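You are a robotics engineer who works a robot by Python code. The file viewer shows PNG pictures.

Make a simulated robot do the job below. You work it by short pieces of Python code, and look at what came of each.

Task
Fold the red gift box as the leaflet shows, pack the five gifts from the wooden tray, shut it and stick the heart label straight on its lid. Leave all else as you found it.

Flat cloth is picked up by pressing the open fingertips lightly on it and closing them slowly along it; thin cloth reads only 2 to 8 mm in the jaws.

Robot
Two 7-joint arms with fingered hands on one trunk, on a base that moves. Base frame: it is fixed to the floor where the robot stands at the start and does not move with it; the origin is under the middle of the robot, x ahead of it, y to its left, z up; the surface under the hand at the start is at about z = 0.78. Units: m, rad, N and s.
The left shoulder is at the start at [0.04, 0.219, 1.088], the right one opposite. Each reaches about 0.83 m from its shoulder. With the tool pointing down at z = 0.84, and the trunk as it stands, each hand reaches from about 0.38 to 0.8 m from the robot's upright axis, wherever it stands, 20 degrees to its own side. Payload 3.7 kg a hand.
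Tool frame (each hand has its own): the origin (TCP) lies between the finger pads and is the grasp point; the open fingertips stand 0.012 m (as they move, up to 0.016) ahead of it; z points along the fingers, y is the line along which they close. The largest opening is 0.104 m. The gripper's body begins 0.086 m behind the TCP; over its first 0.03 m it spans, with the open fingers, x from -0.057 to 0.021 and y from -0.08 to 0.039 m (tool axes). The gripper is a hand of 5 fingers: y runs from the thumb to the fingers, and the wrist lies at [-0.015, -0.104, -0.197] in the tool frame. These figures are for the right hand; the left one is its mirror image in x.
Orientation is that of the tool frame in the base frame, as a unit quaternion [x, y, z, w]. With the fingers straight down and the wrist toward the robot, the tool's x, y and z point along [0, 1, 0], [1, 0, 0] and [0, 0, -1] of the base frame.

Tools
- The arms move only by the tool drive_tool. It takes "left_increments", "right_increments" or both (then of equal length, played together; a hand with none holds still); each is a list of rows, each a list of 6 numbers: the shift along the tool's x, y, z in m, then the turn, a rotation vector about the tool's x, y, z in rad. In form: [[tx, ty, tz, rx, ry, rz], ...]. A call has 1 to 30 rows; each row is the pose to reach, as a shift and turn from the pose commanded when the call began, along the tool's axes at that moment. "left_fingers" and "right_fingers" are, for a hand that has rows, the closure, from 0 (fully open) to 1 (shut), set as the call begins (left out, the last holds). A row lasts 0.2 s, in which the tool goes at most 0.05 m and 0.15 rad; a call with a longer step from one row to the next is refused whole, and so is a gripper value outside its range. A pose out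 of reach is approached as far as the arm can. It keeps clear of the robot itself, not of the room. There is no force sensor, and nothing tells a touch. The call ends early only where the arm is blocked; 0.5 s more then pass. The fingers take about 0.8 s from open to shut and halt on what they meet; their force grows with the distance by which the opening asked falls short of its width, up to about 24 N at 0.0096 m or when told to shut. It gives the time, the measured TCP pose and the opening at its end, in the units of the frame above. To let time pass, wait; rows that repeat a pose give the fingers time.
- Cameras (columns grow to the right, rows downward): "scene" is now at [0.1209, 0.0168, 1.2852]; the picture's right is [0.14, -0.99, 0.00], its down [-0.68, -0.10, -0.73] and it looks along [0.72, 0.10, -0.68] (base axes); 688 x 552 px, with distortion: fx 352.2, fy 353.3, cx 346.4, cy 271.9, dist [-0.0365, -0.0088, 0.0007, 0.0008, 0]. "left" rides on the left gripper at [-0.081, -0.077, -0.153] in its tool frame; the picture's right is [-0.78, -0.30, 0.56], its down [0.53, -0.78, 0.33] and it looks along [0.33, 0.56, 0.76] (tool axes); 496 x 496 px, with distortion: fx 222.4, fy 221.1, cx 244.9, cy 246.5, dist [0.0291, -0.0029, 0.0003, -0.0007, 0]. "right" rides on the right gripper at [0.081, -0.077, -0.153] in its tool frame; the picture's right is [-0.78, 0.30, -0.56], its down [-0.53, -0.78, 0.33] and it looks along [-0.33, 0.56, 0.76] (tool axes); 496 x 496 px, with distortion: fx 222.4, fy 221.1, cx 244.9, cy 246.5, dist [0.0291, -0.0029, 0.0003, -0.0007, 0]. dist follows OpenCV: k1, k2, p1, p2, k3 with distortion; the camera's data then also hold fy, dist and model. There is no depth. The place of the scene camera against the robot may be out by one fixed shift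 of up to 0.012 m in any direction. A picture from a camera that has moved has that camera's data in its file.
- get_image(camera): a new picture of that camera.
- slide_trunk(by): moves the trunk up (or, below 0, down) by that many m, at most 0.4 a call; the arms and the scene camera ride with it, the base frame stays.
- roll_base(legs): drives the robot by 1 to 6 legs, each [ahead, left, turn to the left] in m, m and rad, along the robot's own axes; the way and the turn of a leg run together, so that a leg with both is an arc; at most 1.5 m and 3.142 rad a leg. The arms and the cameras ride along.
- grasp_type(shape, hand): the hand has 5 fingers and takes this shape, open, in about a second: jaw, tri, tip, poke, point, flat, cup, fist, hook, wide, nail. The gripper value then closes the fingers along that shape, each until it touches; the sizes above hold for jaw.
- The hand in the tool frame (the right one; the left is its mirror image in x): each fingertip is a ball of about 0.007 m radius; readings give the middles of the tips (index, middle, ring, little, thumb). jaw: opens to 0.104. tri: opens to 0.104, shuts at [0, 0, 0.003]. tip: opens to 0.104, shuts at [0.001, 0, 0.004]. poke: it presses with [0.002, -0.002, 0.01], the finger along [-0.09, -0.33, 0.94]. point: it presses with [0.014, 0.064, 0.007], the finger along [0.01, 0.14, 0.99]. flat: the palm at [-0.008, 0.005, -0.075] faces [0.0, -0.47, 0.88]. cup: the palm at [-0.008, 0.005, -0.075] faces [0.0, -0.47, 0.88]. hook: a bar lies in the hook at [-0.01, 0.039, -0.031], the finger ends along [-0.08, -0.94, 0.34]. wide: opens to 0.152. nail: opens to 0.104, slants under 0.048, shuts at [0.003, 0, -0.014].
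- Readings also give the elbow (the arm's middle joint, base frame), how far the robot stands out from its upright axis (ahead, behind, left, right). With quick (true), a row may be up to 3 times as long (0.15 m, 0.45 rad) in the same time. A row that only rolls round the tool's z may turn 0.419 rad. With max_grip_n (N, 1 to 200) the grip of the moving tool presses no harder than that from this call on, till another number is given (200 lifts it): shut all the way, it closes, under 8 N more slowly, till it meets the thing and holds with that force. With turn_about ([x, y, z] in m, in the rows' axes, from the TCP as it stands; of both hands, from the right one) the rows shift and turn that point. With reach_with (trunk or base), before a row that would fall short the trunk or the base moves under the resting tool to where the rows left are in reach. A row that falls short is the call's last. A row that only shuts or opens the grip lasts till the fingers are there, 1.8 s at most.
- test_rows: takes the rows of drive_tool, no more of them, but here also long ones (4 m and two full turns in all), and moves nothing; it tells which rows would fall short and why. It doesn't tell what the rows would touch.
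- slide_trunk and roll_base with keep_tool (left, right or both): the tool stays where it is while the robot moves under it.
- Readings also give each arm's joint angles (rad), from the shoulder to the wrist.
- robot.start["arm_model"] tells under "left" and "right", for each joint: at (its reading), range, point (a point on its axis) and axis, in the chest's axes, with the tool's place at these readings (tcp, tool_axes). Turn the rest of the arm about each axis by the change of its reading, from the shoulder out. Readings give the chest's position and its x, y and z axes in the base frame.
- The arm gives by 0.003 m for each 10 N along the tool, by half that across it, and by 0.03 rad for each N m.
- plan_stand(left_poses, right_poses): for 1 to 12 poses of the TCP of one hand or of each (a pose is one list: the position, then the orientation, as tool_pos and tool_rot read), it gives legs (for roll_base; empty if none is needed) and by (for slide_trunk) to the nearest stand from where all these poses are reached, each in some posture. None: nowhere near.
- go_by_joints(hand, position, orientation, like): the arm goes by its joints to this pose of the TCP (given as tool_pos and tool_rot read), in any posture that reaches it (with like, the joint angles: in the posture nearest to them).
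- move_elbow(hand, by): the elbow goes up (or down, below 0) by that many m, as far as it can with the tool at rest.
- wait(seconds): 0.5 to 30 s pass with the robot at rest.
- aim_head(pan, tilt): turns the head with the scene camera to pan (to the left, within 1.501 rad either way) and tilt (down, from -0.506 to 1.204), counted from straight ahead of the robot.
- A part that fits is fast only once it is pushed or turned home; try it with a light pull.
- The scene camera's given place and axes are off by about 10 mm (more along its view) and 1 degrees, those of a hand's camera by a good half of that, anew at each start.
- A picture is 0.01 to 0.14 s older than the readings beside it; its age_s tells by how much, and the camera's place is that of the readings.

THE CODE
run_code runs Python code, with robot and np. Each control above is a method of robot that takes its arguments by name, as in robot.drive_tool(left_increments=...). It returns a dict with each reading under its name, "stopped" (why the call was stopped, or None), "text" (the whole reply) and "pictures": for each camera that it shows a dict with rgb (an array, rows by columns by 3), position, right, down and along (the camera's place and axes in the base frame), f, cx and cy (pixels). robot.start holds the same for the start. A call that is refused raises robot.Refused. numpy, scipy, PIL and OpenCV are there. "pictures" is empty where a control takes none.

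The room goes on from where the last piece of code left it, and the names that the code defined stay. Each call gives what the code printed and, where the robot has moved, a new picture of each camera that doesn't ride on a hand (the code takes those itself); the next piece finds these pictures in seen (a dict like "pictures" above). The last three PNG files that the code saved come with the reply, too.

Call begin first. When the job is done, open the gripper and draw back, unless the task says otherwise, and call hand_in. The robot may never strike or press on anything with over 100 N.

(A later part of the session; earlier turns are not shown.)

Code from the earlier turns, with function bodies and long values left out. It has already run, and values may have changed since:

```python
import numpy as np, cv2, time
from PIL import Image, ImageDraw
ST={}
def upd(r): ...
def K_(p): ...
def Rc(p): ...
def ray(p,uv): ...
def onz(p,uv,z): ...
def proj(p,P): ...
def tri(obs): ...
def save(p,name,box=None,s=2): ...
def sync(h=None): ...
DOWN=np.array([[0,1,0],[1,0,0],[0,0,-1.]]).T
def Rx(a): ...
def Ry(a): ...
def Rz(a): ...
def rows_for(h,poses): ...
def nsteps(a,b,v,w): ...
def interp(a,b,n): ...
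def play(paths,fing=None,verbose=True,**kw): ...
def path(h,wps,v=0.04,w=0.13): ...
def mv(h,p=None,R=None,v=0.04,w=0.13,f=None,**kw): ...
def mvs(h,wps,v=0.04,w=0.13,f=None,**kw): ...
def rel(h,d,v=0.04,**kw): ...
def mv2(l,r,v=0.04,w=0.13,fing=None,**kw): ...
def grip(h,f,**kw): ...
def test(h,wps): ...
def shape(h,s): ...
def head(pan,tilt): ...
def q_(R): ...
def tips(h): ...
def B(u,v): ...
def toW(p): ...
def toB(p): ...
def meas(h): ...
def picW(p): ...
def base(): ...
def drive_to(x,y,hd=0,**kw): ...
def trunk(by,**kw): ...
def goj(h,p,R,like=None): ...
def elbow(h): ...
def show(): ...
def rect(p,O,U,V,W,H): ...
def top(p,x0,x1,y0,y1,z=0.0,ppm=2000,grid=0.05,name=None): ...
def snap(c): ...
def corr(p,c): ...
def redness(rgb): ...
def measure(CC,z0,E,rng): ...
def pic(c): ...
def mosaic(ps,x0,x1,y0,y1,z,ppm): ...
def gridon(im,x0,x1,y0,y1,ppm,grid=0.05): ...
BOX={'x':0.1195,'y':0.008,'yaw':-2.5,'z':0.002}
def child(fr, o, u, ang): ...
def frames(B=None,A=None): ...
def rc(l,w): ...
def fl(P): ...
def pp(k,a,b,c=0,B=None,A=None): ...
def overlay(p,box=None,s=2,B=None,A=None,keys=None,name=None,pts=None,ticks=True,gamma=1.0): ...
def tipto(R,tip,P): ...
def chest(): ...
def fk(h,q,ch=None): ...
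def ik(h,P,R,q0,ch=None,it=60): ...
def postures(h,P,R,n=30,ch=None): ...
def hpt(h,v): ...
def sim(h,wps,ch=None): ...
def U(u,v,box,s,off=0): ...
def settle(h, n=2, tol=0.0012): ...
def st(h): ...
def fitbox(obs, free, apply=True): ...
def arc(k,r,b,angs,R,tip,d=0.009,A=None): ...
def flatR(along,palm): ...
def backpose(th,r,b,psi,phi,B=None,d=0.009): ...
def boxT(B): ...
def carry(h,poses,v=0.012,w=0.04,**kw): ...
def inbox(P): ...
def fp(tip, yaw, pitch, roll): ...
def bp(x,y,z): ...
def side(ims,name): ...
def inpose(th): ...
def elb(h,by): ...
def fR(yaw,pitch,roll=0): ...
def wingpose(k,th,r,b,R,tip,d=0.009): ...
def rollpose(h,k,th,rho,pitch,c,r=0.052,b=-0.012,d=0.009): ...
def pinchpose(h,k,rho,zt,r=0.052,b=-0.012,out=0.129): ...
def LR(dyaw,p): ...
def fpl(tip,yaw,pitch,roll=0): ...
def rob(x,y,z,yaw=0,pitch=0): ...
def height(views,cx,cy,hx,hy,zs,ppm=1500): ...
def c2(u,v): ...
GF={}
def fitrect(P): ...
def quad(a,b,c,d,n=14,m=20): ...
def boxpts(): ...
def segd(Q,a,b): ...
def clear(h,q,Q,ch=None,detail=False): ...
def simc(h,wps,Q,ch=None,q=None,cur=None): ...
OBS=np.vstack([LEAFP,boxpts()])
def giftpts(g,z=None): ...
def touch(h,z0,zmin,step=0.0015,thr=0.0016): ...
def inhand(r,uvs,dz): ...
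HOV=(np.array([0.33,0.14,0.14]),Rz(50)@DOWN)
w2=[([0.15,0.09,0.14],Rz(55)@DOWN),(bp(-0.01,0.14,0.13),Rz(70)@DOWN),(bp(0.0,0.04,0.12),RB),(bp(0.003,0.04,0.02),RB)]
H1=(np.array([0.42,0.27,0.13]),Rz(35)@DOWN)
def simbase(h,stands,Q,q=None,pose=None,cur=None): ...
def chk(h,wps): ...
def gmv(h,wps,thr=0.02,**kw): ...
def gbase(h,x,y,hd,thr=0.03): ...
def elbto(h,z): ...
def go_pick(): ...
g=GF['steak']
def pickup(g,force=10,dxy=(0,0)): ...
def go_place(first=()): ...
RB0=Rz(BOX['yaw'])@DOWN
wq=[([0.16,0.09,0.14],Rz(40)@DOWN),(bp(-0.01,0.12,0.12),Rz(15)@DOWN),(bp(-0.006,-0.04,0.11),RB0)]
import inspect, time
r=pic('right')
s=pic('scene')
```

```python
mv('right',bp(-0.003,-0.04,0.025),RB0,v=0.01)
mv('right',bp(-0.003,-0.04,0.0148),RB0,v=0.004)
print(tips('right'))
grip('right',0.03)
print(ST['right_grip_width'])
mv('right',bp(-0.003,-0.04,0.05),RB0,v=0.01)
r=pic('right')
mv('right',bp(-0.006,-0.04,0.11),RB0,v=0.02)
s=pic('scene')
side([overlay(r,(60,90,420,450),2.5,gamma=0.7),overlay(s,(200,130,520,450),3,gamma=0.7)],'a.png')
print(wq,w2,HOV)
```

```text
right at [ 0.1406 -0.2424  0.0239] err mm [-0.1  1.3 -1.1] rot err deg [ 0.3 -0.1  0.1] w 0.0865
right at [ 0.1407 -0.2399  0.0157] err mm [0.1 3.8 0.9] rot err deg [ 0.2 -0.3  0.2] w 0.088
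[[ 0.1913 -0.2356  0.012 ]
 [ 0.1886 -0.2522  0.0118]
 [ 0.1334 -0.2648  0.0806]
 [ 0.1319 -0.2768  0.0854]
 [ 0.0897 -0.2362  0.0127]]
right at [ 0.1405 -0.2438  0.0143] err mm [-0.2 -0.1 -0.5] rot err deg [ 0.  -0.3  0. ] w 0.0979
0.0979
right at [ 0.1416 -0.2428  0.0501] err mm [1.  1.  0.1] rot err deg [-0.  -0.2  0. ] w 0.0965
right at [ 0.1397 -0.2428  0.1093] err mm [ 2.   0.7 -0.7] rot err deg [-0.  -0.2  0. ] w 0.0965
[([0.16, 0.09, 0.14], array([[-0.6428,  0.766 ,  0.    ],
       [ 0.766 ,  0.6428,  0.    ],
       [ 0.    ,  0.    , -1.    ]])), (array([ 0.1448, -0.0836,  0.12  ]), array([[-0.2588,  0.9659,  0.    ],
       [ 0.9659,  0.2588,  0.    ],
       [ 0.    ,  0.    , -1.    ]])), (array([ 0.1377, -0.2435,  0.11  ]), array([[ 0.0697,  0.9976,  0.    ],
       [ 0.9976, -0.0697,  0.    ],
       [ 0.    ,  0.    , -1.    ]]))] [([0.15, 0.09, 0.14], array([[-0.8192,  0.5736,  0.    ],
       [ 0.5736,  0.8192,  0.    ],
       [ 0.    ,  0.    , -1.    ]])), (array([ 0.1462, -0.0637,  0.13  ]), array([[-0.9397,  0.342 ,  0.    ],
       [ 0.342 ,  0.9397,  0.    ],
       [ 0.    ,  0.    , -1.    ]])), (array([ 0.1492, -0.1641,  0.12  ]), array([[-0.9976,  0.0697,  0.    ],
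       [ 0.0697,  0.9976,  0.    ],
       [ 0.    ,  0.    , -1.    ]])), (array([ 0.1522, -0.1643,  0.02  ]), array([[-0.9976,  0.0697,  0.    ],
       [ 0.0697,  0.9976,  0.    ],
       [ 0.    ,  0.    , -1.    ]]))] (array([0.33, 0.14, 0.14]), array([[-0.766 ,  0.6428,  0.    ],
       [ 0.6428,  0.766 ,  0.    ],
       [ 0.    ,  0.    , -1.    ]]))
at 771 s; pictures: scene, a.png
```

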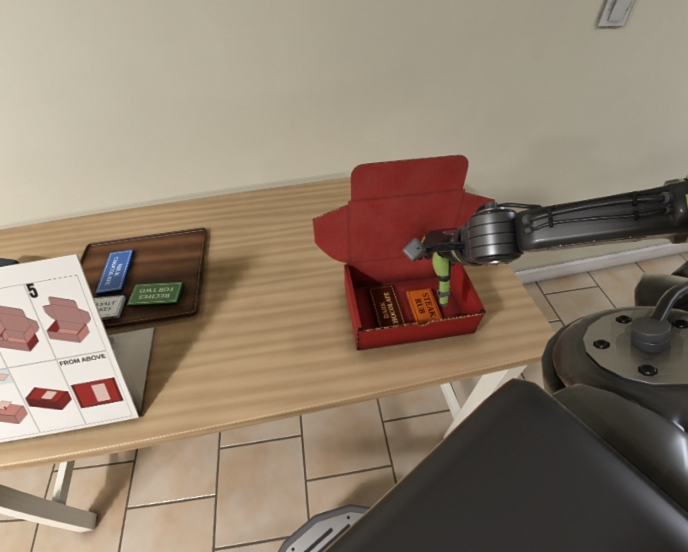

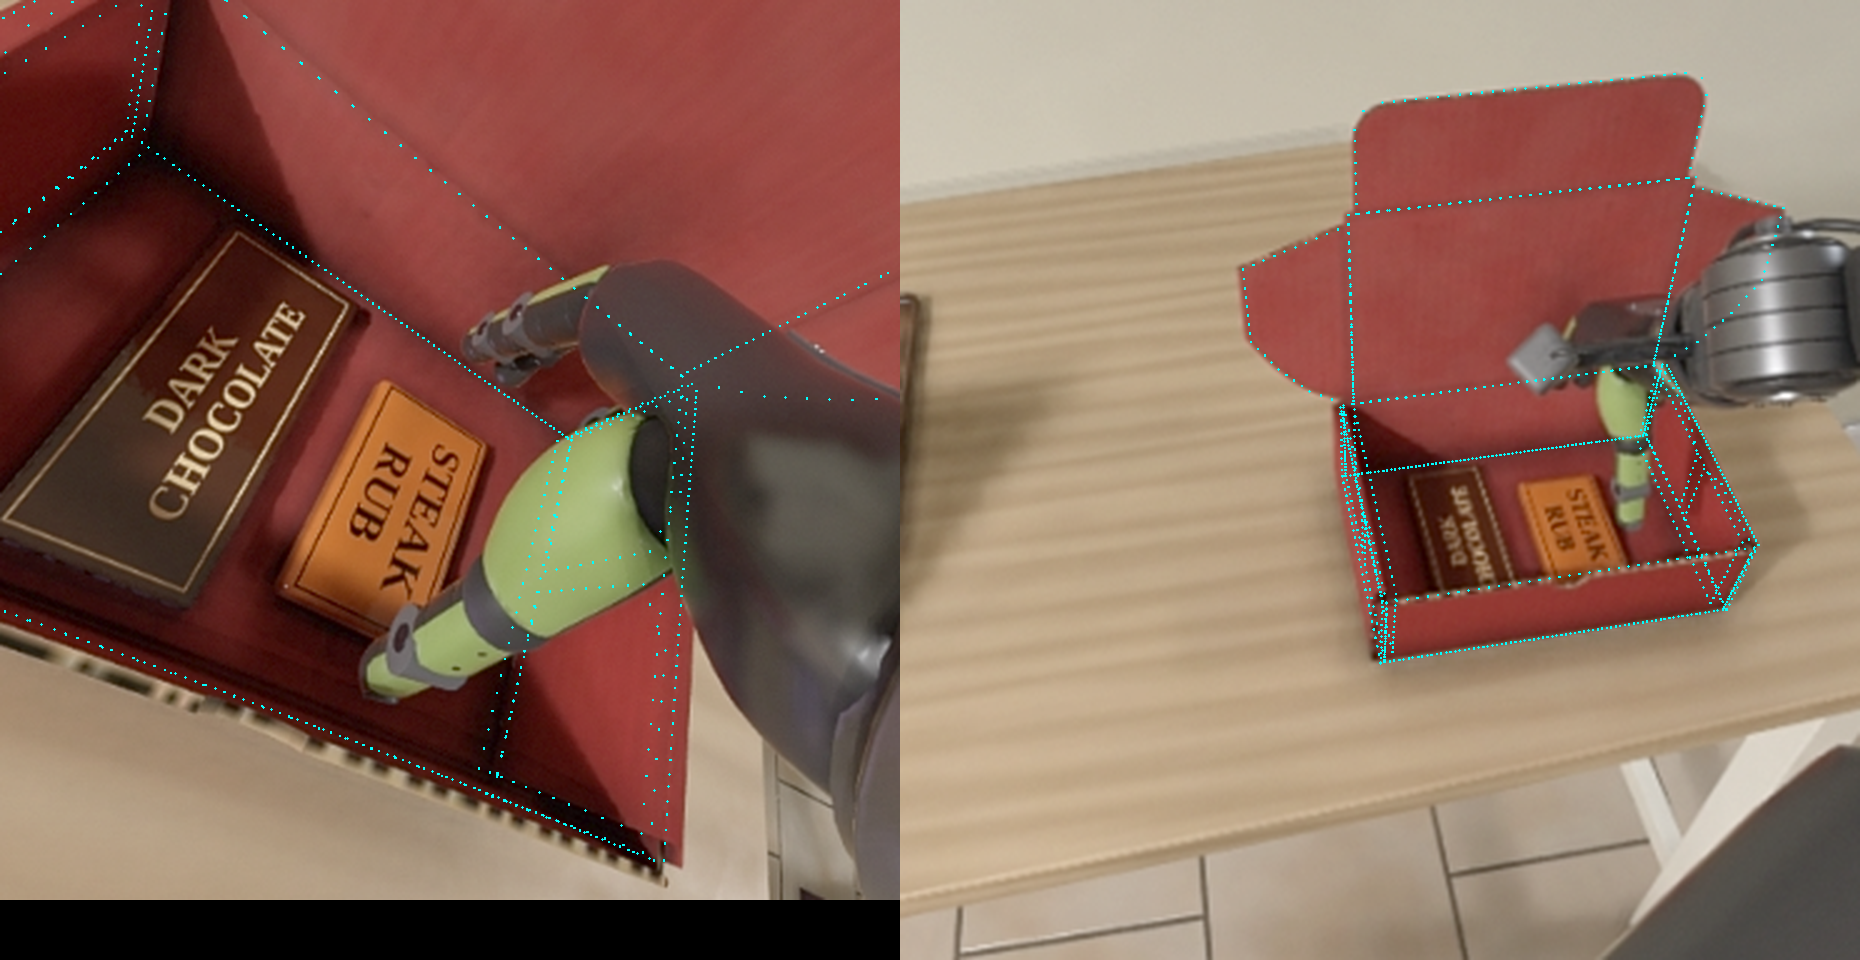

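```python
gmv('right',[wq[1],wq[0],HOV]); elbto('right',0.42)
gbase('right',-0.34,0.02,42); gbase('right',-0.25,0.2,42); elbto('right',0.44)
gmv('right',[H1]); elbto('right',0.43)
gbase('right',-0.2,0.33,42); gbase('right',-0.18,0.36,55); elbto('right',0.45)
head(-0.75,0.95)
show(); print(GF)
s=pic('scene')
pts=np.vstack([giftpts(GF[k],GF[k]['c'][2]) for k in ['milk','book','salt']])
overlay(s,(200,100,560,400),3.5,keys=[],pts=pts,gamma=0.8,name='a.png')
```

```text
right J [1.552, 0.492, -1.918, 0.993, 1.721, -0.618, 0.061] [ 0.0885 -0.1583  0.4189] None
base [-0.3411  0.0193 41.593 ] None
base [-0.2497  0.199  41.5357] None
right J [1.492, 1.679, -1.852, 1.991, 1.227, -0.613, 0.323] [ 0.1227 -0.1856  0.4355] None
base [-0.1966  0.329  41.7076] None
base [-0.1809  0.3628 54.771 ] None
right J [1.407, 2.075, -1.869, 2.059, 1.042, -0.567, 0.611] [ 0.1753 -0.0071  0.4537] None
left [-0.4674  0.8681  0.2513] J [1.157, 2.292, -1.382, 2.176, 1.667, -0.67, 0.093] elb [-0.6484  0.5271  0.5204] jaw 0.0375
right [0.4174 0.2698 0.1323] J [1.405, 2.073, -1.869, 2.058, 1.042, -0.565, 0.613] elb [ 0.1772 -0.0075  0.4566] tri 0.0965
base [-0.1809  0.3629 54.771 ] chest [-0.1845  0.3624  0.4371]
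{'book': {'c': array([0.313 , 0.3295, 0.0145]), 'L': np.float64(0.10990256334706927), 'W': np.float64(0.05797140707499354), 'yaw': np.float64(-9.687168816079662)}, 'salt': {'c': array([0.299 , 0.4446, 0.018 ]), 'L': np.float64(0.09026819951043429), 'W': np.float64(0.055968003821112076), 'yaw': np.float64(-5.715262376997117)}, 'milk': {'c': array([0.4095, 0.4359, 0.014 ]), 'L': np.float64(0.13030639739691566), 'W': np.float64(0.05882675680746257), 'yaw': np.float64(87.84495332900372)}, 'steak': {'c': array([0.4253, 0.5017, 0.0165]), 'L': np.float64(0.09119347150988134), 'W': np.float64(0.056721271037863535), 'yaw': np.float64(90.3087035943781)}, 'dark': {'c': array([0.4595, 0.3069, 0.0145]), 'L': np.float64(0.1288279146891019), 'W': np.float64(0.05722788112558678), 'yaw': np.float64(11.423283294482118)}}
at 797 s; pictures: scene, a.png
```

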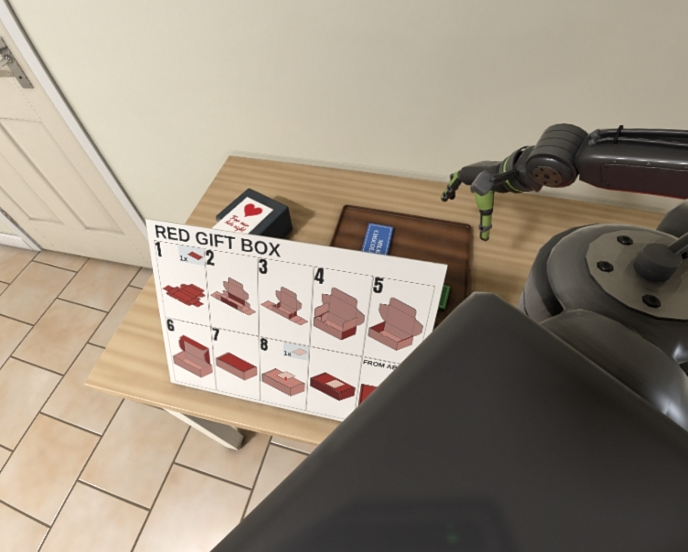

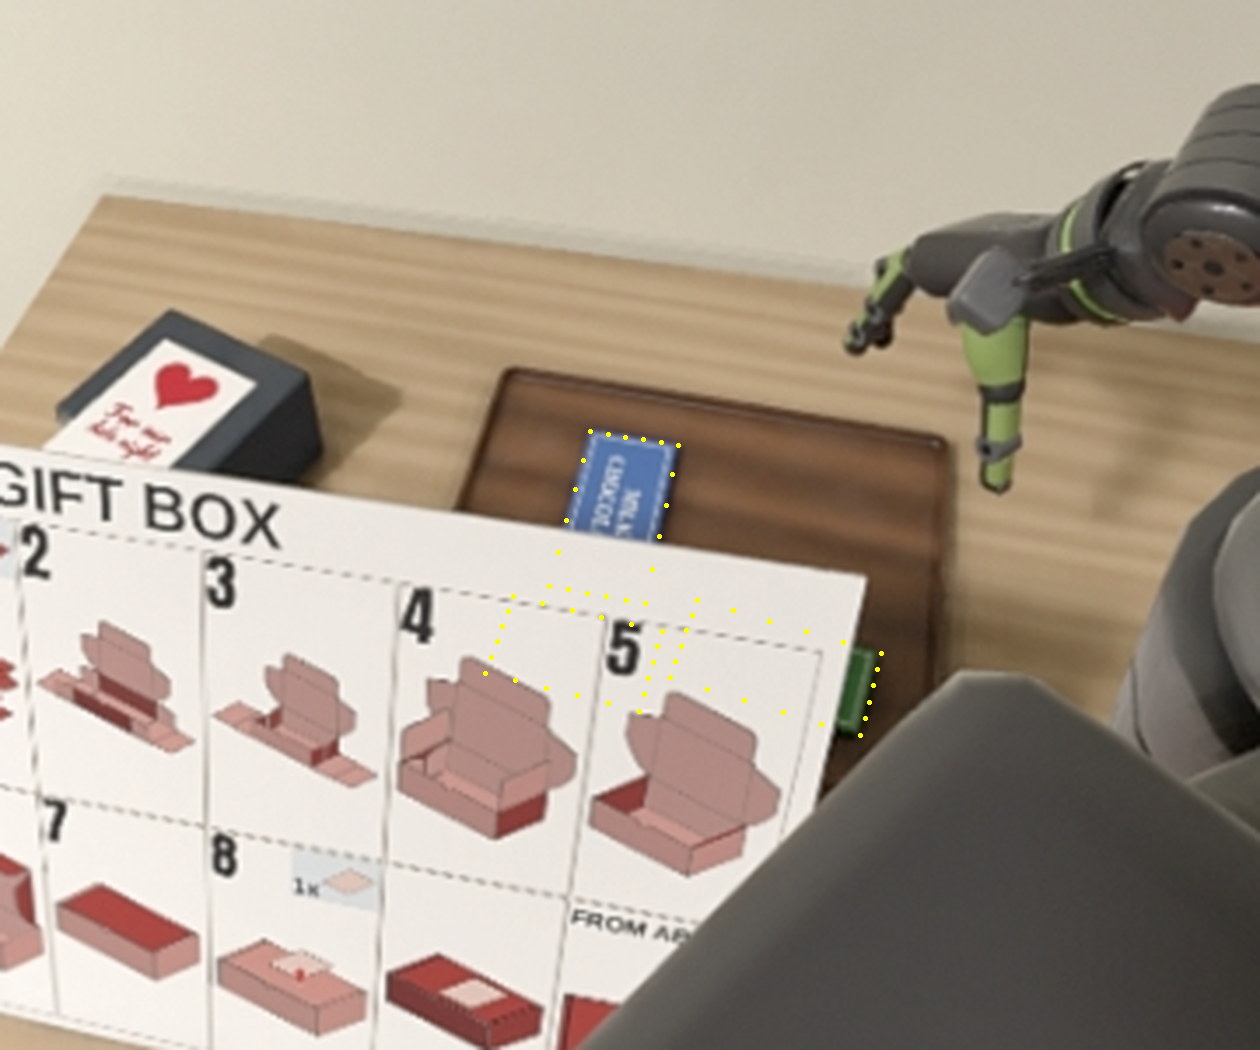

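```python
g=GF['milk']; Rg=Rz(g['yaw'])@DOWN
grip('right',0.3)
gmv('right',[([0.42,0.38,0.11],Rz(65)@DOWN),([g['c'][0],g['c'][1],0.08],Rg),([g['c'][0],g['c'][1],0.04],Rg)]); settle('right')
r=pic('right'); s=pic('scene'); show()
side([overlay(r,(60,90,420,450),2.7,keys=[],pts=np.vstack([pts,tips('right')]),gamma=0.7),Image.fromarray(s['rgb']).crop((140,210,460,440)).resize((960,690),Image.LANCZOS)],'a.png')
```

```text
right at [0.4191 0.272  0.1312] err mm [-0.2  2.5 -2. ] rot err deg [-0.   0.2 -0.1] w 0.0733
left [-0.4657  0.8705  0.2498] J [1.155, 2.288, -1.393, 2.176, 1.656, -0.66, 0.096] elb [-0.647   0.5267  0.5191] jaw 0.0375
right [0.4089 0.436  0.0375] J [1.187, 1.452, -1.841, 1.592, 2.187, -0.394, -0.984] elb [0.3041 0.1303 0.4137] tri 0.0733
base [-0.1809  0.3629 54.771 ] chest [-0.1839  0.3635  0.4405]
at 803 s; pictures: scene, a.png
```

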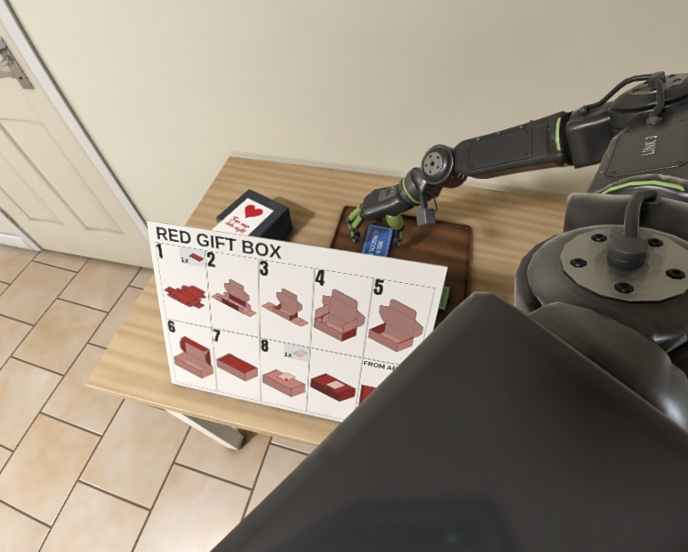

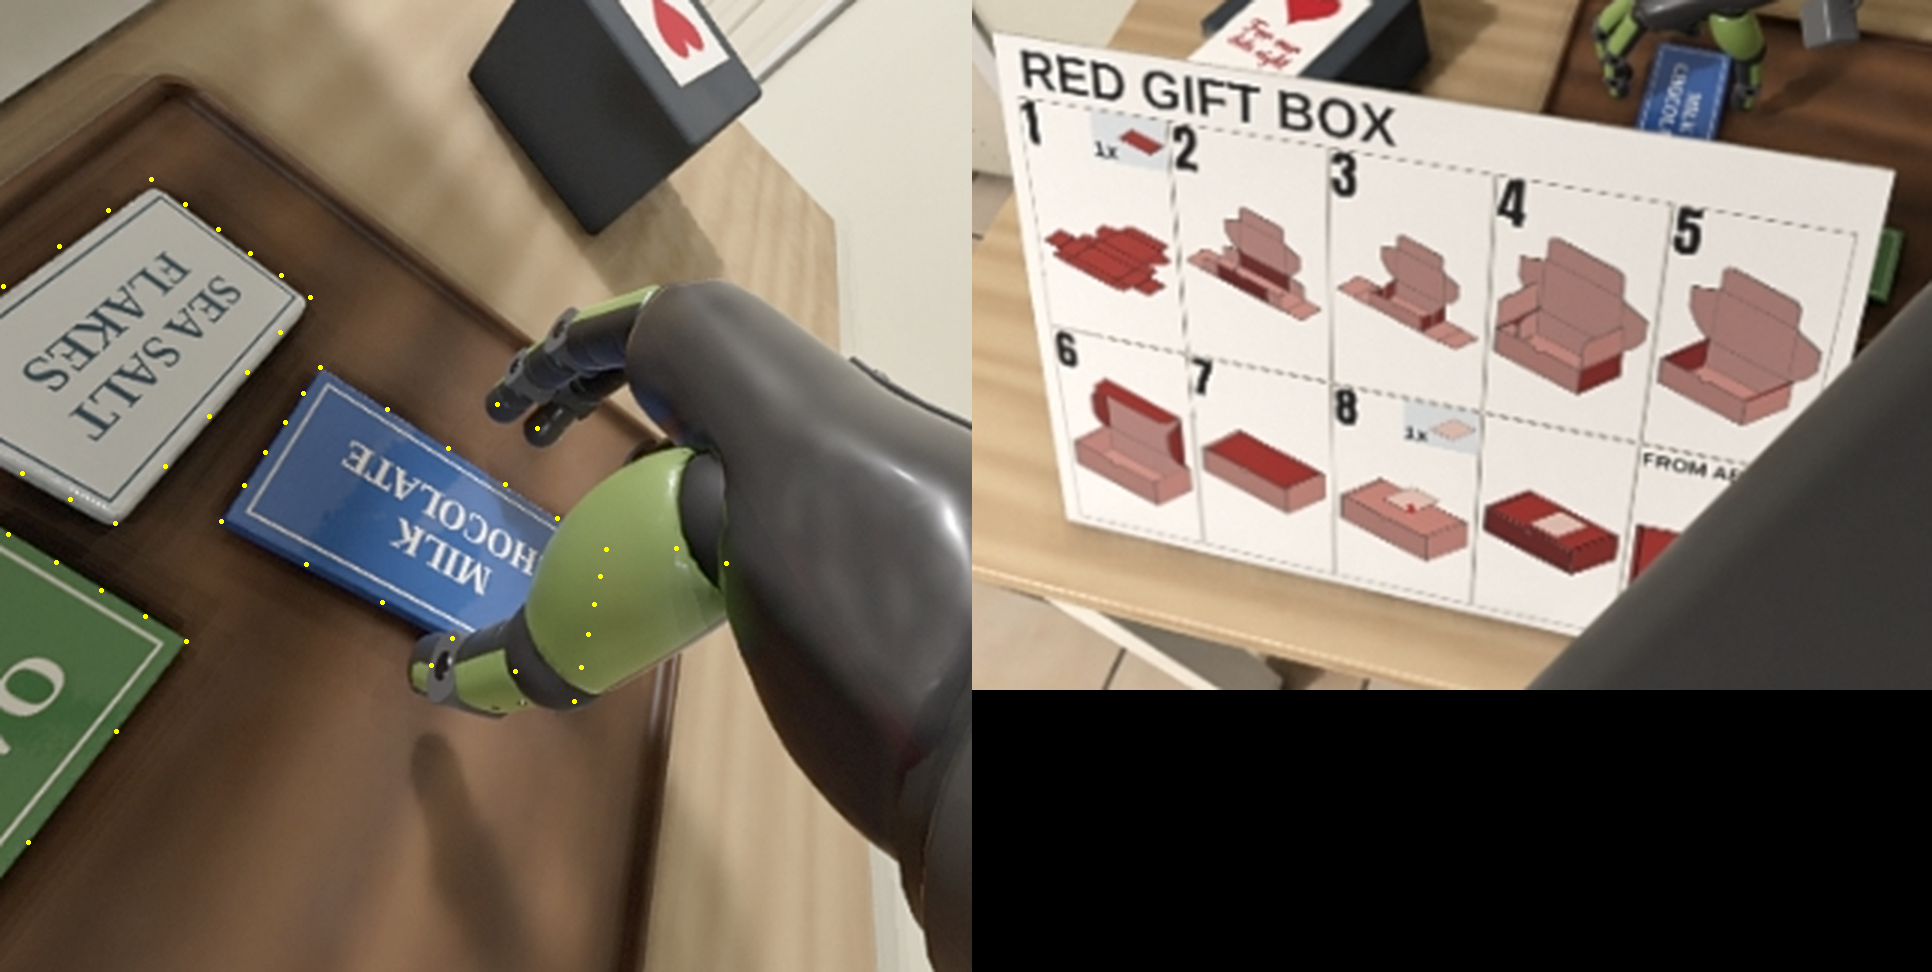

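```python
LV=[r,s]
r=pickup(g,force=10); print(ST['right_grip_width'])
```

```text
touch [(20.5, np.float64(19.4)), (19.0, np.float64(17.2)), (17.5, np.float64(16.8)), (16.0, np.float64(16.0)), (14.5, np.float64(15.8))]
grasp z 0.01600000000000001 [0.0121 0.0134 0.0118]
right at [0.4094 0.4369 0.016 ] err mm [-0.   1.  -0.5] rot err deg [ 0.3 -0.1  0.2] w 0.061
right at [0.4109 0.4366 0.0498] err mm [ 1.5  0.7 -1.7] rot err deg [ 0.3 -0.1  0.2] w 0.0511
[[0.0086, 0.0311, 0.0041], [-0.0091, 0.0325, 0.0038], [-0.025, -0.0069, -0.0626], [-0.0356, -0.0074, -0.0681], [0.0003, -0.0373, 0.0037]]
0.0511
at 809 s; pictures: scene, a.png
```

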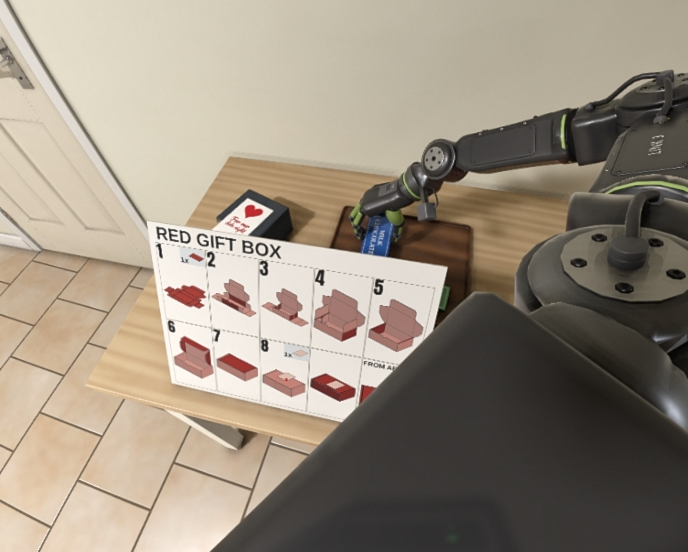

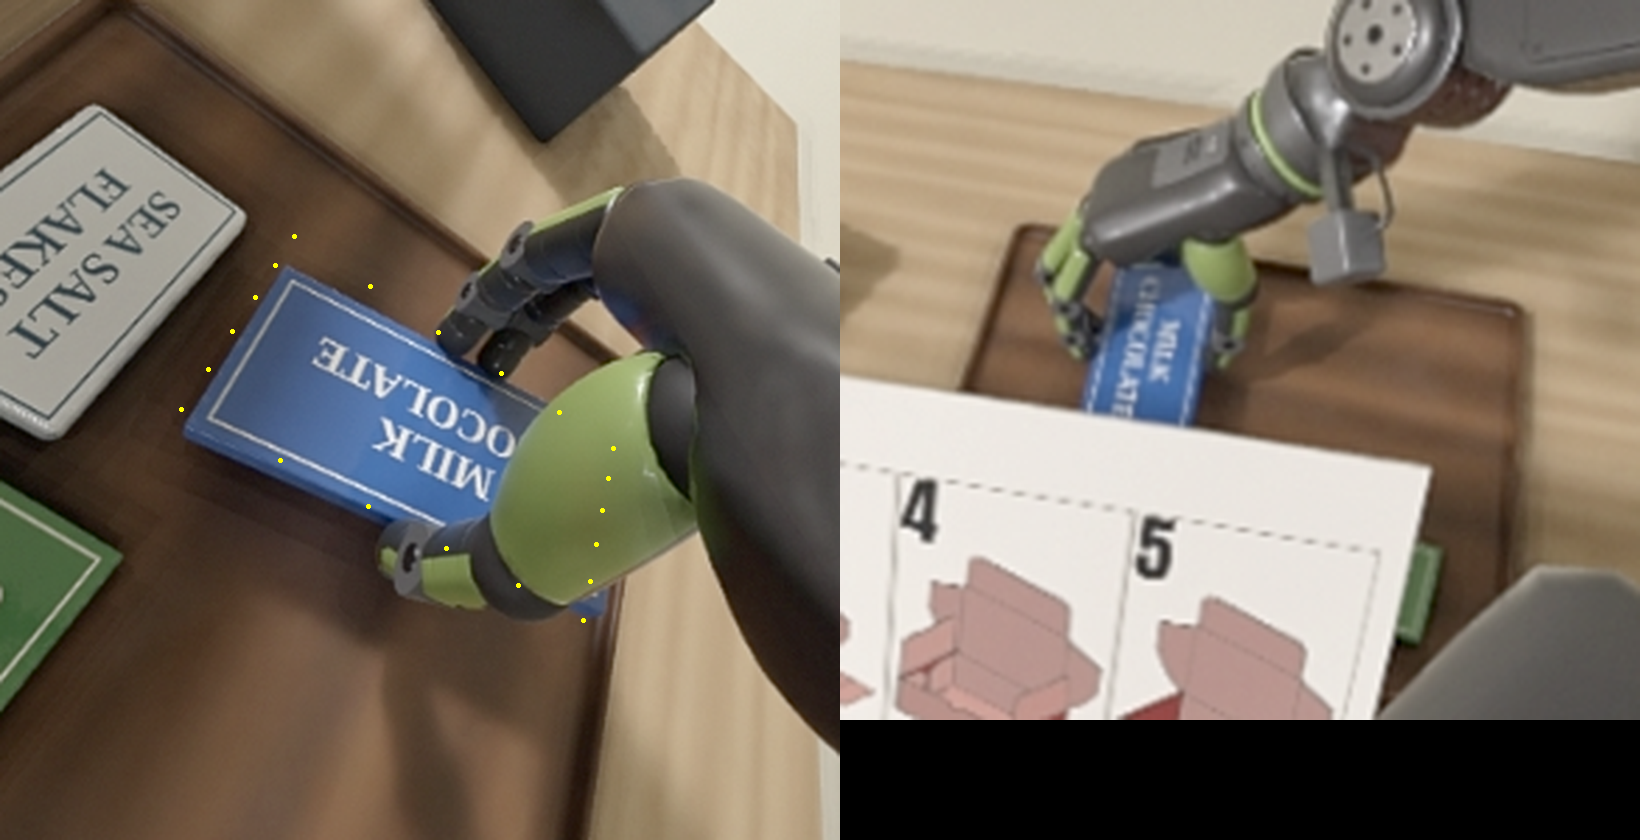

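```python
bx=(80,130,380,430)
print(inhand(r,[U(287,267,bx,2.8),U(184,430,bx,2.8),U(380,516,bx,2.8),U(450,358,bx,2.8),U(545,408,bx,2.8)],0.002))
r0=r
go_place([([0.41,0.40,0.11],Rz(75)@DOWN)])
r=pic('right'); s=pic('scene')
side([overlay(r,(80,130,380,430),2.8,keys=[],gamma=0.7),overlay(s,(100,100,520,450),2.4,gamma=0.7)],'a.png')
```

```text
[[ 0.064   0.0171 -0.002 ]
 [ 0.064  -0.0345 -0.0023]
 [ 0.0116 -0.0317 -0.0022]
 [ 0.0089  0.021  -0.0019]
 [-0.0295  0.0248 -0.0018]]
base [-0.2015  0.333  42.2232] None
base [-0.2504  0.2016 41.9367] None
base [-0.3593  0.0202 25.6647] None
w 0.0
at 830 s; pictures: scene, a.png
```

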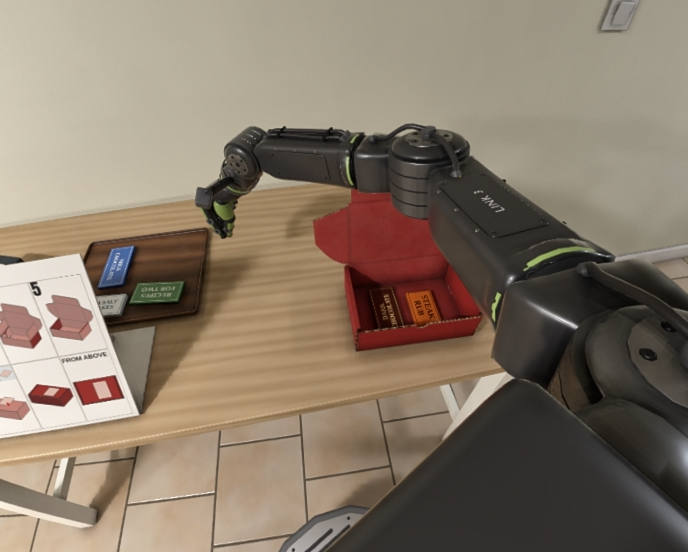

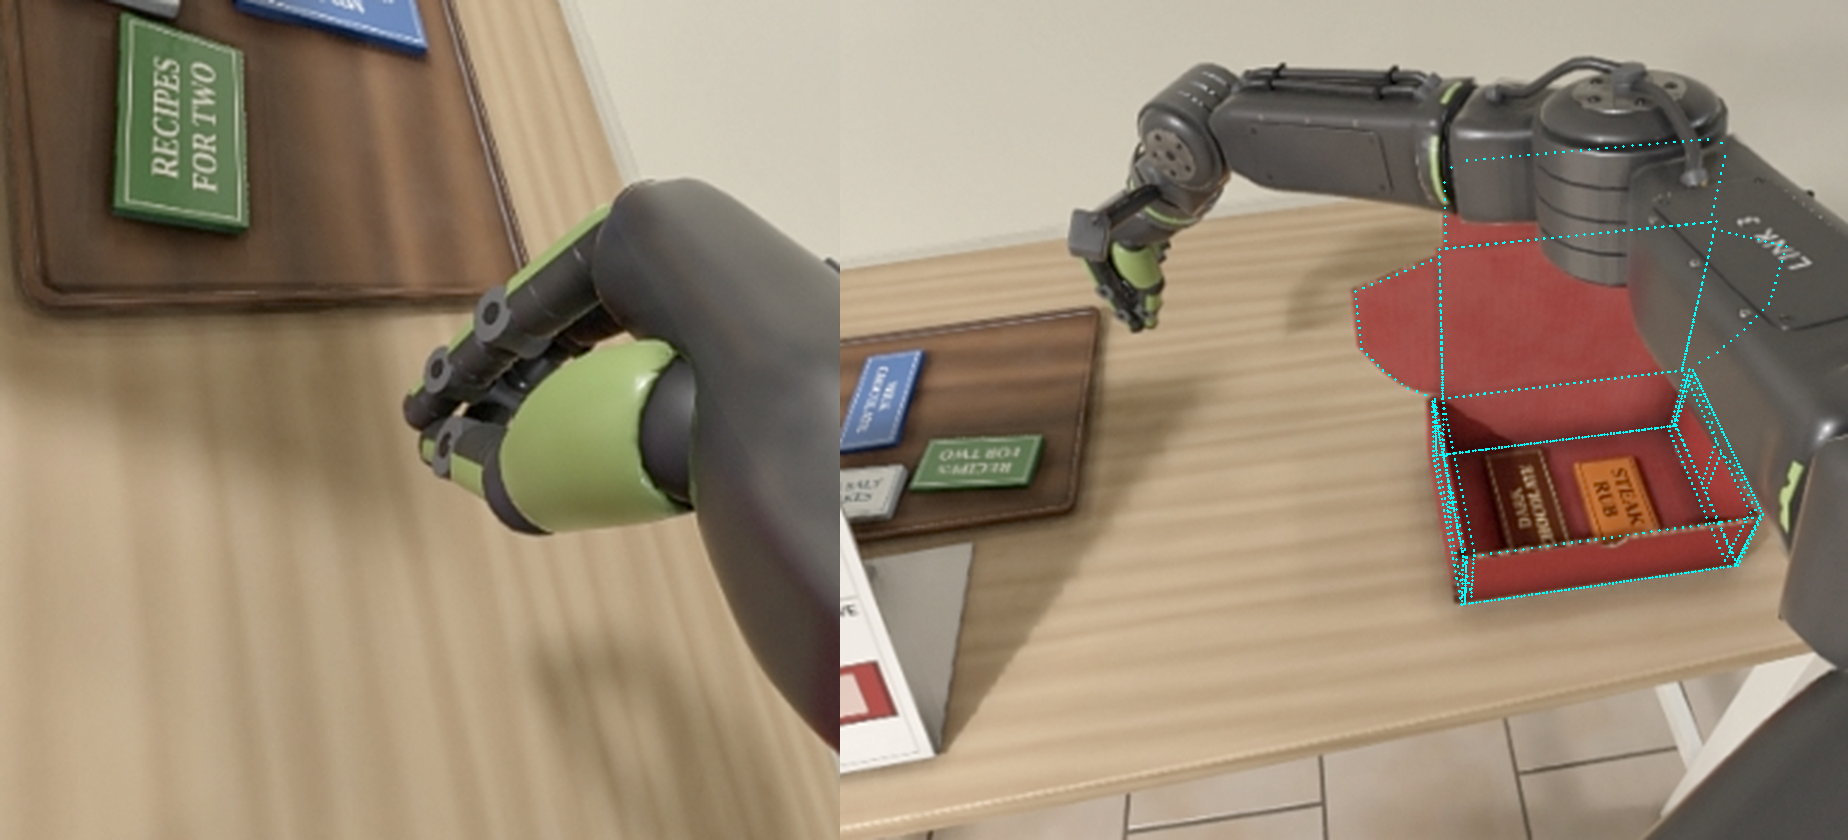

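```python
MISHAP=['milk chocolate slipped from fingers a few cm above the tray and fell back flat on the tray']
grip('right',0.3)
elbto('right',0.42)
gbase('right',-0.34,0.02,42); gbase('right',-0.25,0.2,42); elbto('right',0.44)
gmv('right',[H1]); elbto('right',0.43)
gbase('right',-0.2,0.33,42); gbase('right',-0.18,0.36,55); elbto('right',0.45)
head(-0.75,0.95)
gmv('right',[([0.42,0.36,0.11],Rz(65)@DOWN),([0.45,0.42,0.08],Rz(88)@DOWN)]); settle('right')
r=pic('right'); s=pic('scene')
overlay(r,(60,90,420,450),3,keys=[],pts=pts,gamma=0.7,name='a.png')
```

```text
right at [0.3289 0.1372 0.1416] err mm [-1.4 -2.   1.1] rot err deg [0. 0. 0.] w 0.0721
right J [1.494, 0.503, -1.806, 0.979, 1.632, -0.661, 0.058] [ 0.0882 -0.167   0.4143] None
base [-0.3434  0.0161 41.4211] None
base [-0.2457  0.2013 42.3378] None
base [-0.2029  0.3283 42.2232] None
base [-0.1843  0.3622 54.8856] None
at 855 s; pictures: scene, a.png
```

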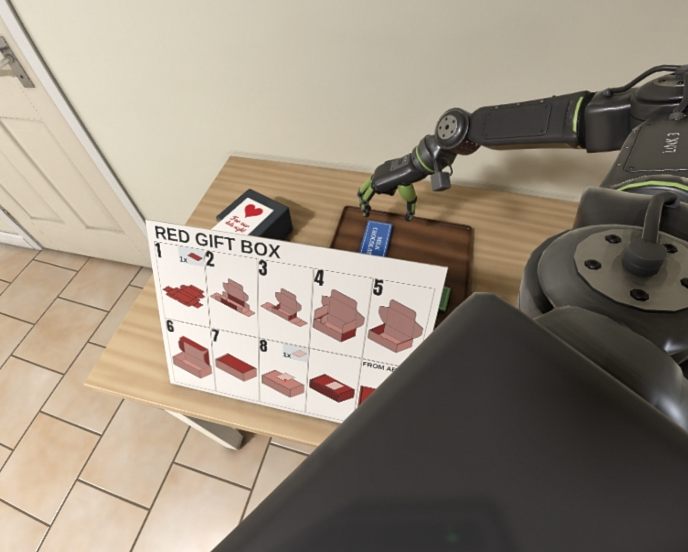

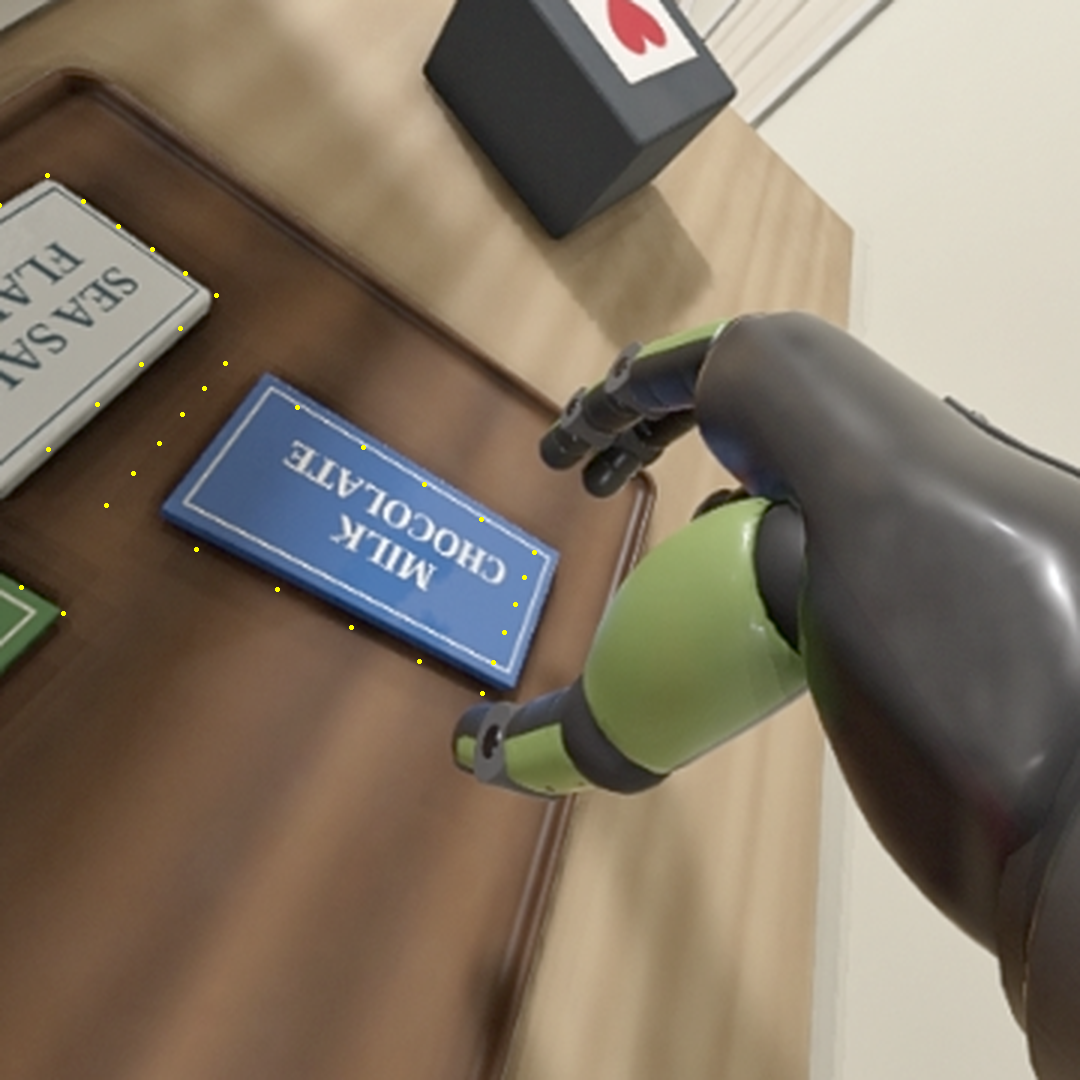

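```python
LV+= [r,s]
bx=(60,90,420,450)
C=onz(r,[U(u,v,bx,3) for u,v in [(266,374),(560,551),(515,683),(162,509)]],0.014); print(C)
c=C.mean(0); ax=(C[1]-C[0])+(C[2]-C[3]); yaw=np.degrees(np.arctan2(ax[1],ax[0]))+90
print(c,yaw,np.linalg.norm(C[1]-C[0]),np.linalg.norm(C[3]-C[0]),np.linalg.norm(C[2]-C[1]))
g=GF['milk']; g['c']=c; g['yaw']=yaw
Rg=Rz(yaw)@DOWN
mv('right',[c[0],c[1],0.04],Rg,v=0.02); settle('right')
grip('right',0.33)
P=np.array([c[0],c[1],0.03]); mv('right',P,v=0.01,verbose=False)
z,e=touch('right',0.022,0.011)
print(tips('right'),ST['right_grip_width'])
P[2]=z+0.0015; mv('right',P.copy())
grip('right',1,max_grip_n=12); print(ST['right_fingertips'],ST['right_grip_width']); print(tips('right'))
upd(robot.wait(seconds=0.6)); print(ST['right_fingertips'],ST['right_grip_width'])
r=pic('right')
overlay(r,(130,180,330,380),5,keys=[],pts=giftpts(g,0.014),gamma=0.7,name='a.png')
```

```text
[[0.3574 0.4721 0.014 ]
 [0.4867 0.4692 0.014 ]
 [0.4846 0.4122 0.014 ]
 [0.3554 0.4146 0.014 ]]
[0.421 0.442 0.014] 88.84589514563422 0.1293430075945785 0.05754868503410636 0.057009477642912386
right at [0.4226 0.4437 0.0416] err mm [1.6 1.7 1.6] rot err deg [-0.1  0.1 -0.1] w 0.0721
right at [0.4212 0.4424 0.041 ] err mm [0.2 0.4 1. ] rot err deg [ 0.   0.  -0.1] w 0.068
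touch [(20.5, np.float64(20.3)), (19.0, np.float64(20.0))]
[[0.4169 0.4837 0.0163]
 [0.434  0.4826 0.0167]
 [0.4481 0.4341 0.0758]
 [0.4584 0.4333 0.0814]
 [0.4224 0.3987 0.0163]] 0.0684
right at [0.4228 0.4414 0.0192] err mm [ 1.8 -0.6 -1.3] rot err deg [-0.1 -0.5 -0.1] w 0.0684
right at [0.4228 0.4425 0.0216] err mm [1.8 0.4 1.1] rot err deg [-0.1 -0.5 -0.2] w 0.0503
[[0.0079, 0.0314, 0.0046], [-0.0093, 0.0323, 0.0034], [-0.0243, -0.0052, -0.059], [-0.0373, -0.0069, -0.0648], [0.0, -0.0335, 0.003]] 0.0503
[[0.4157 0.474  0.0169]
 [0.4329 0.4745 0.0182]
 [0.4465 0.4368 0.0808]
 [0.4594 0.4348 0.0867]
 [0.4221 0.409  0.0186]]
[[0.0092, 0.0272, 0.0038], [-0.0093, 0.0294, 0.004], [-0.0247, -0.0058, -0.0596], [-0.036, -0.007, -0.066], [0.0, -0.0282, 0.0032]] 0.0429
at 864 s; pictures: scene, a.png
```

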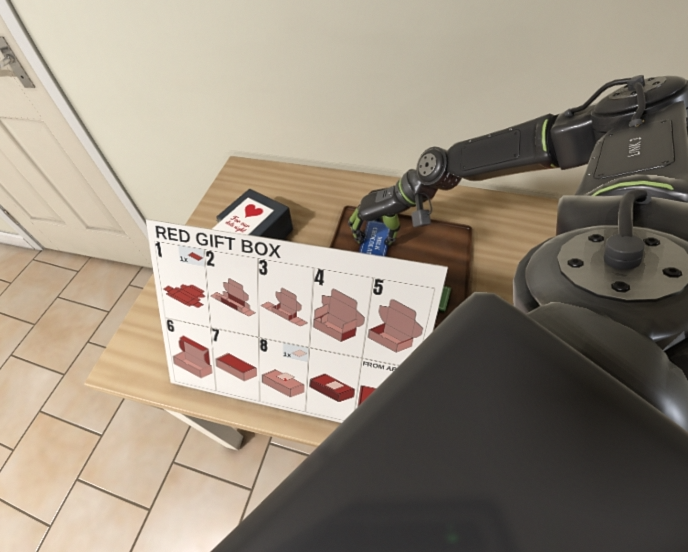

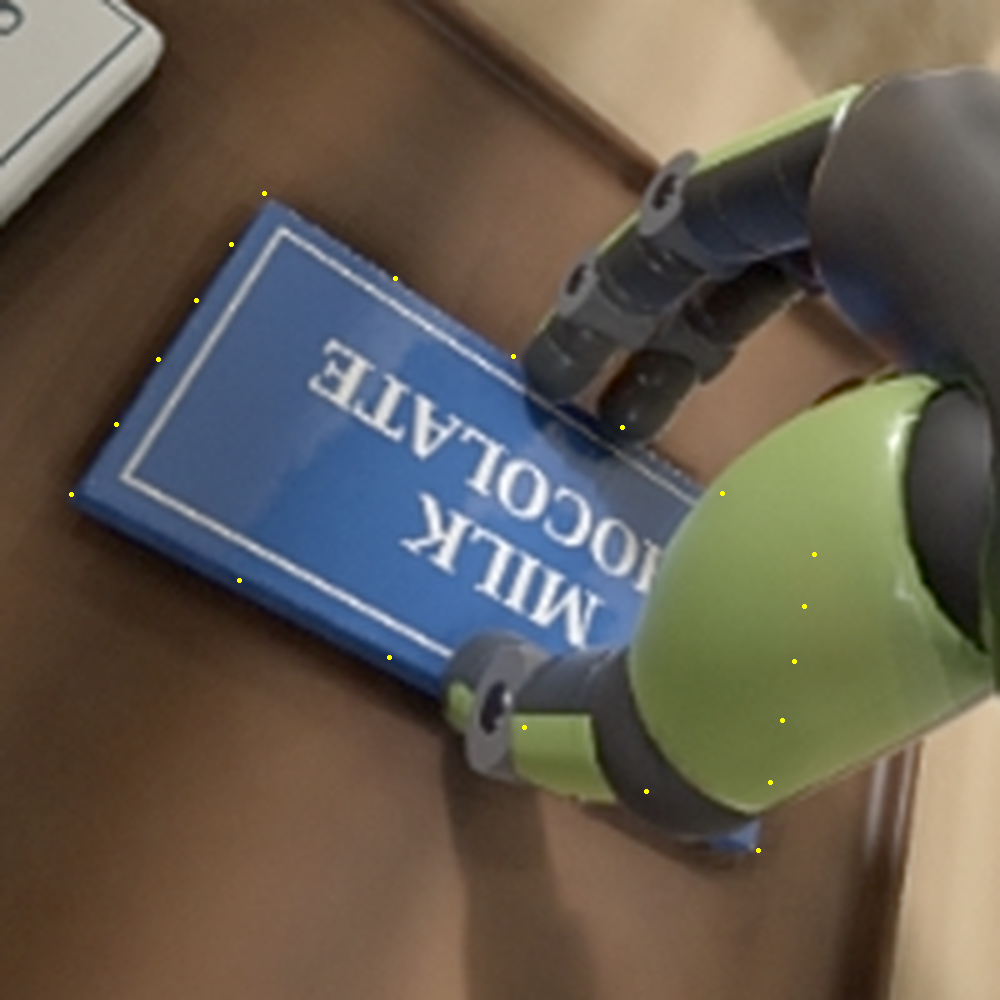

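```python
grip('right',0.31); print(ST['right_grip_width'])
mv('right',[c[0],c[1],0.026],Rg,v=0.005)
print(tips('right')[[0,1,4]])
for z in [0.019,0.016,0.0135]:
    mv('right',[c[0],c[1],z],Rg,v=0.004)
print(tips('right')[[0,1,4]])
grip('right',1,max_grip_n=12); print(ST['right_fingertips'],ST['right_grip_width']); print(tips('right')[[0,1,4]])
upd(robot.wait(seconds=0.6)); print(ST['right_fingertips'],ST['right_grip_width'])
r=pic('right')
overlay(r,(130,180,330,380),5,keys=[],pts=giftpts(g,0.014),gamma=0.7,name='a.png')
```

```text
right at [0.4223 0.442  0.0196] err mm [ 1.3 -0.  -0.9] rot err deg [ 0.  -0.5 -0.1] w 0.0728
0.0728
right at [0.423 0.442 0.027] err mm [ 2. -0.  1.] rot err deg [ 0.  -0.5 -0.2] w 0.0727
[[0.4152 0.4851 0.0231]
 [0.4333 0.4851 0.0235]
 [0.4218 0.3978 0.0241]]
right at [0.4224 0.4419 0.0204] err mm [ 1.4 -0.2  1.4] rot err deg [-0.1 -0.5 -0.1] w 0.0727
right at [0.4224 0.442  0.0172] err mm [ 1.4 -0.1  1.2] rot err deg [ 0.  -0.5 -0.2] w 0.0721
right at [0.4226 0.4403 0.0164] err mm [ 1.6 -1.7  2.9] rot err deg [ 0.1 -0.6 -0.2] w 0.0727
[[0.4148 0.4834 0.0125]
 [0.4329 0.4834 0.013 ]
 [0.4214 0.3961 0.0134]]
right at [0.4224 0.4418 0.0169] err mm [ 1.4 -0.3  3.4] rot err deg [ 0.1 -0.6 -0.1] w 0.0616
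[[0.0088, 0.0353, 0.0036], [-0.0082, 0.0389, 0.0036], [-0.025, -0.0074, -0.0562], [-0.0358, -0.0075, -0.0625], [-0.0006, -0.0385, 0.0028]] 0.0616
[[0.4144 0.4773 0.0133]
 [0.4315 0.4805 0.0135]
 [0.4222 0.4033 0.014 ]]
[[0.0091, 0.0335, 0.0045], [-0.0092, 0.0325, 0.0042], [-0.025, -0.0074, -0.0562], [-0.0358, -0.0075, -0.0625], [0.0003, -0.0382, 0.0028]] 0.0556
at 869 s; pictures: scene, a.png
```

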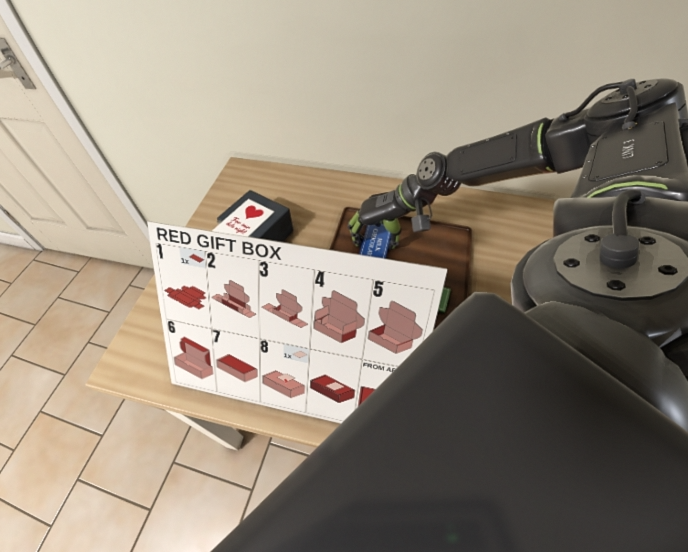

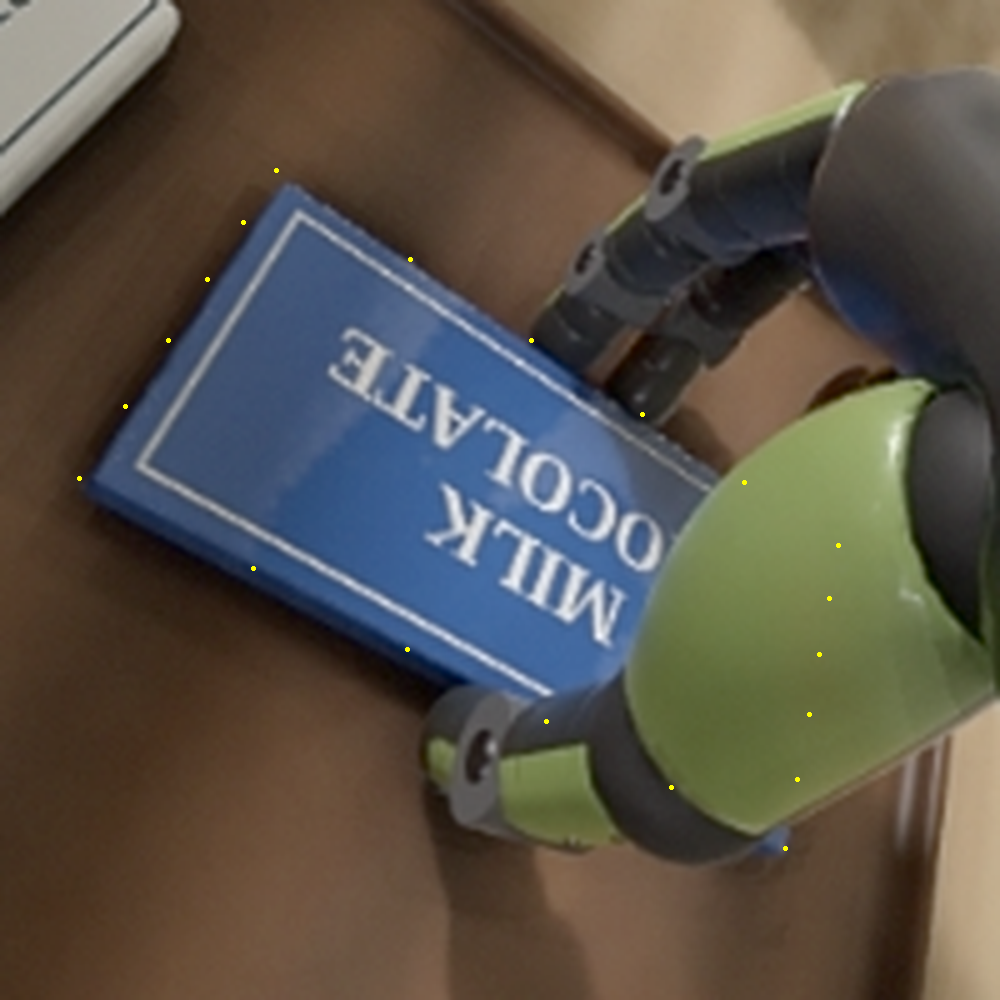

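```python
upd(robot.wait(seconds=0.6)); print(ST['right_fingertips'],ST['right_grip_width'])
mv('right',[c[0],c[1],0.027],Rg,v=0.003)
for i in range(4):
    upd(robot.wait(seconds=1.0)); print(np.array(ST['right_fingertips'])[[0,1,4]].ravel(),ST['right_grip_width'])
r=pic('right')
overlay(r,(130,180,330,380),5,keys=[],pts=giftpts(g,0.024),gamma=0.7,name='a.png')
```

```text
[[0.0079, 0.0317, 0.0034], [-0.009, 0.0316, 0.0038], [-0.0247, -0.0071, -0.0601], [-0.036, -0.0068, -0.0657], [-0.0002, -0.0363, 0.0029]] 0.0514
right at [0.422  0.4412 0.0263] err mm [ 1.  -0.9 -0.7] rot err deg [-0.1 -0.5 -0.2] w 0.0511
[ 0.0089  0.0317  0.004  -0.009   0.0316  0.0038 -0.0002 -0.0363  0.0029] 0.0511
[ 0.0089  0.0317  0.004  -0.009   0.0316  0.0038 -0.0002 -0.0363  0.0029] 0.0511
[ 0.0089  0.0317  0.004  -0.009   0.0316  0.0038 -0.0002 -0.0363  0.0029] 0.0513
[ 0.0089  0.0317  0.004  -0.009   0.0316  0.0038 -0.0002 -0.0363  0.0029] 0.0513
at 875 s; pictures: scene, a.png
```

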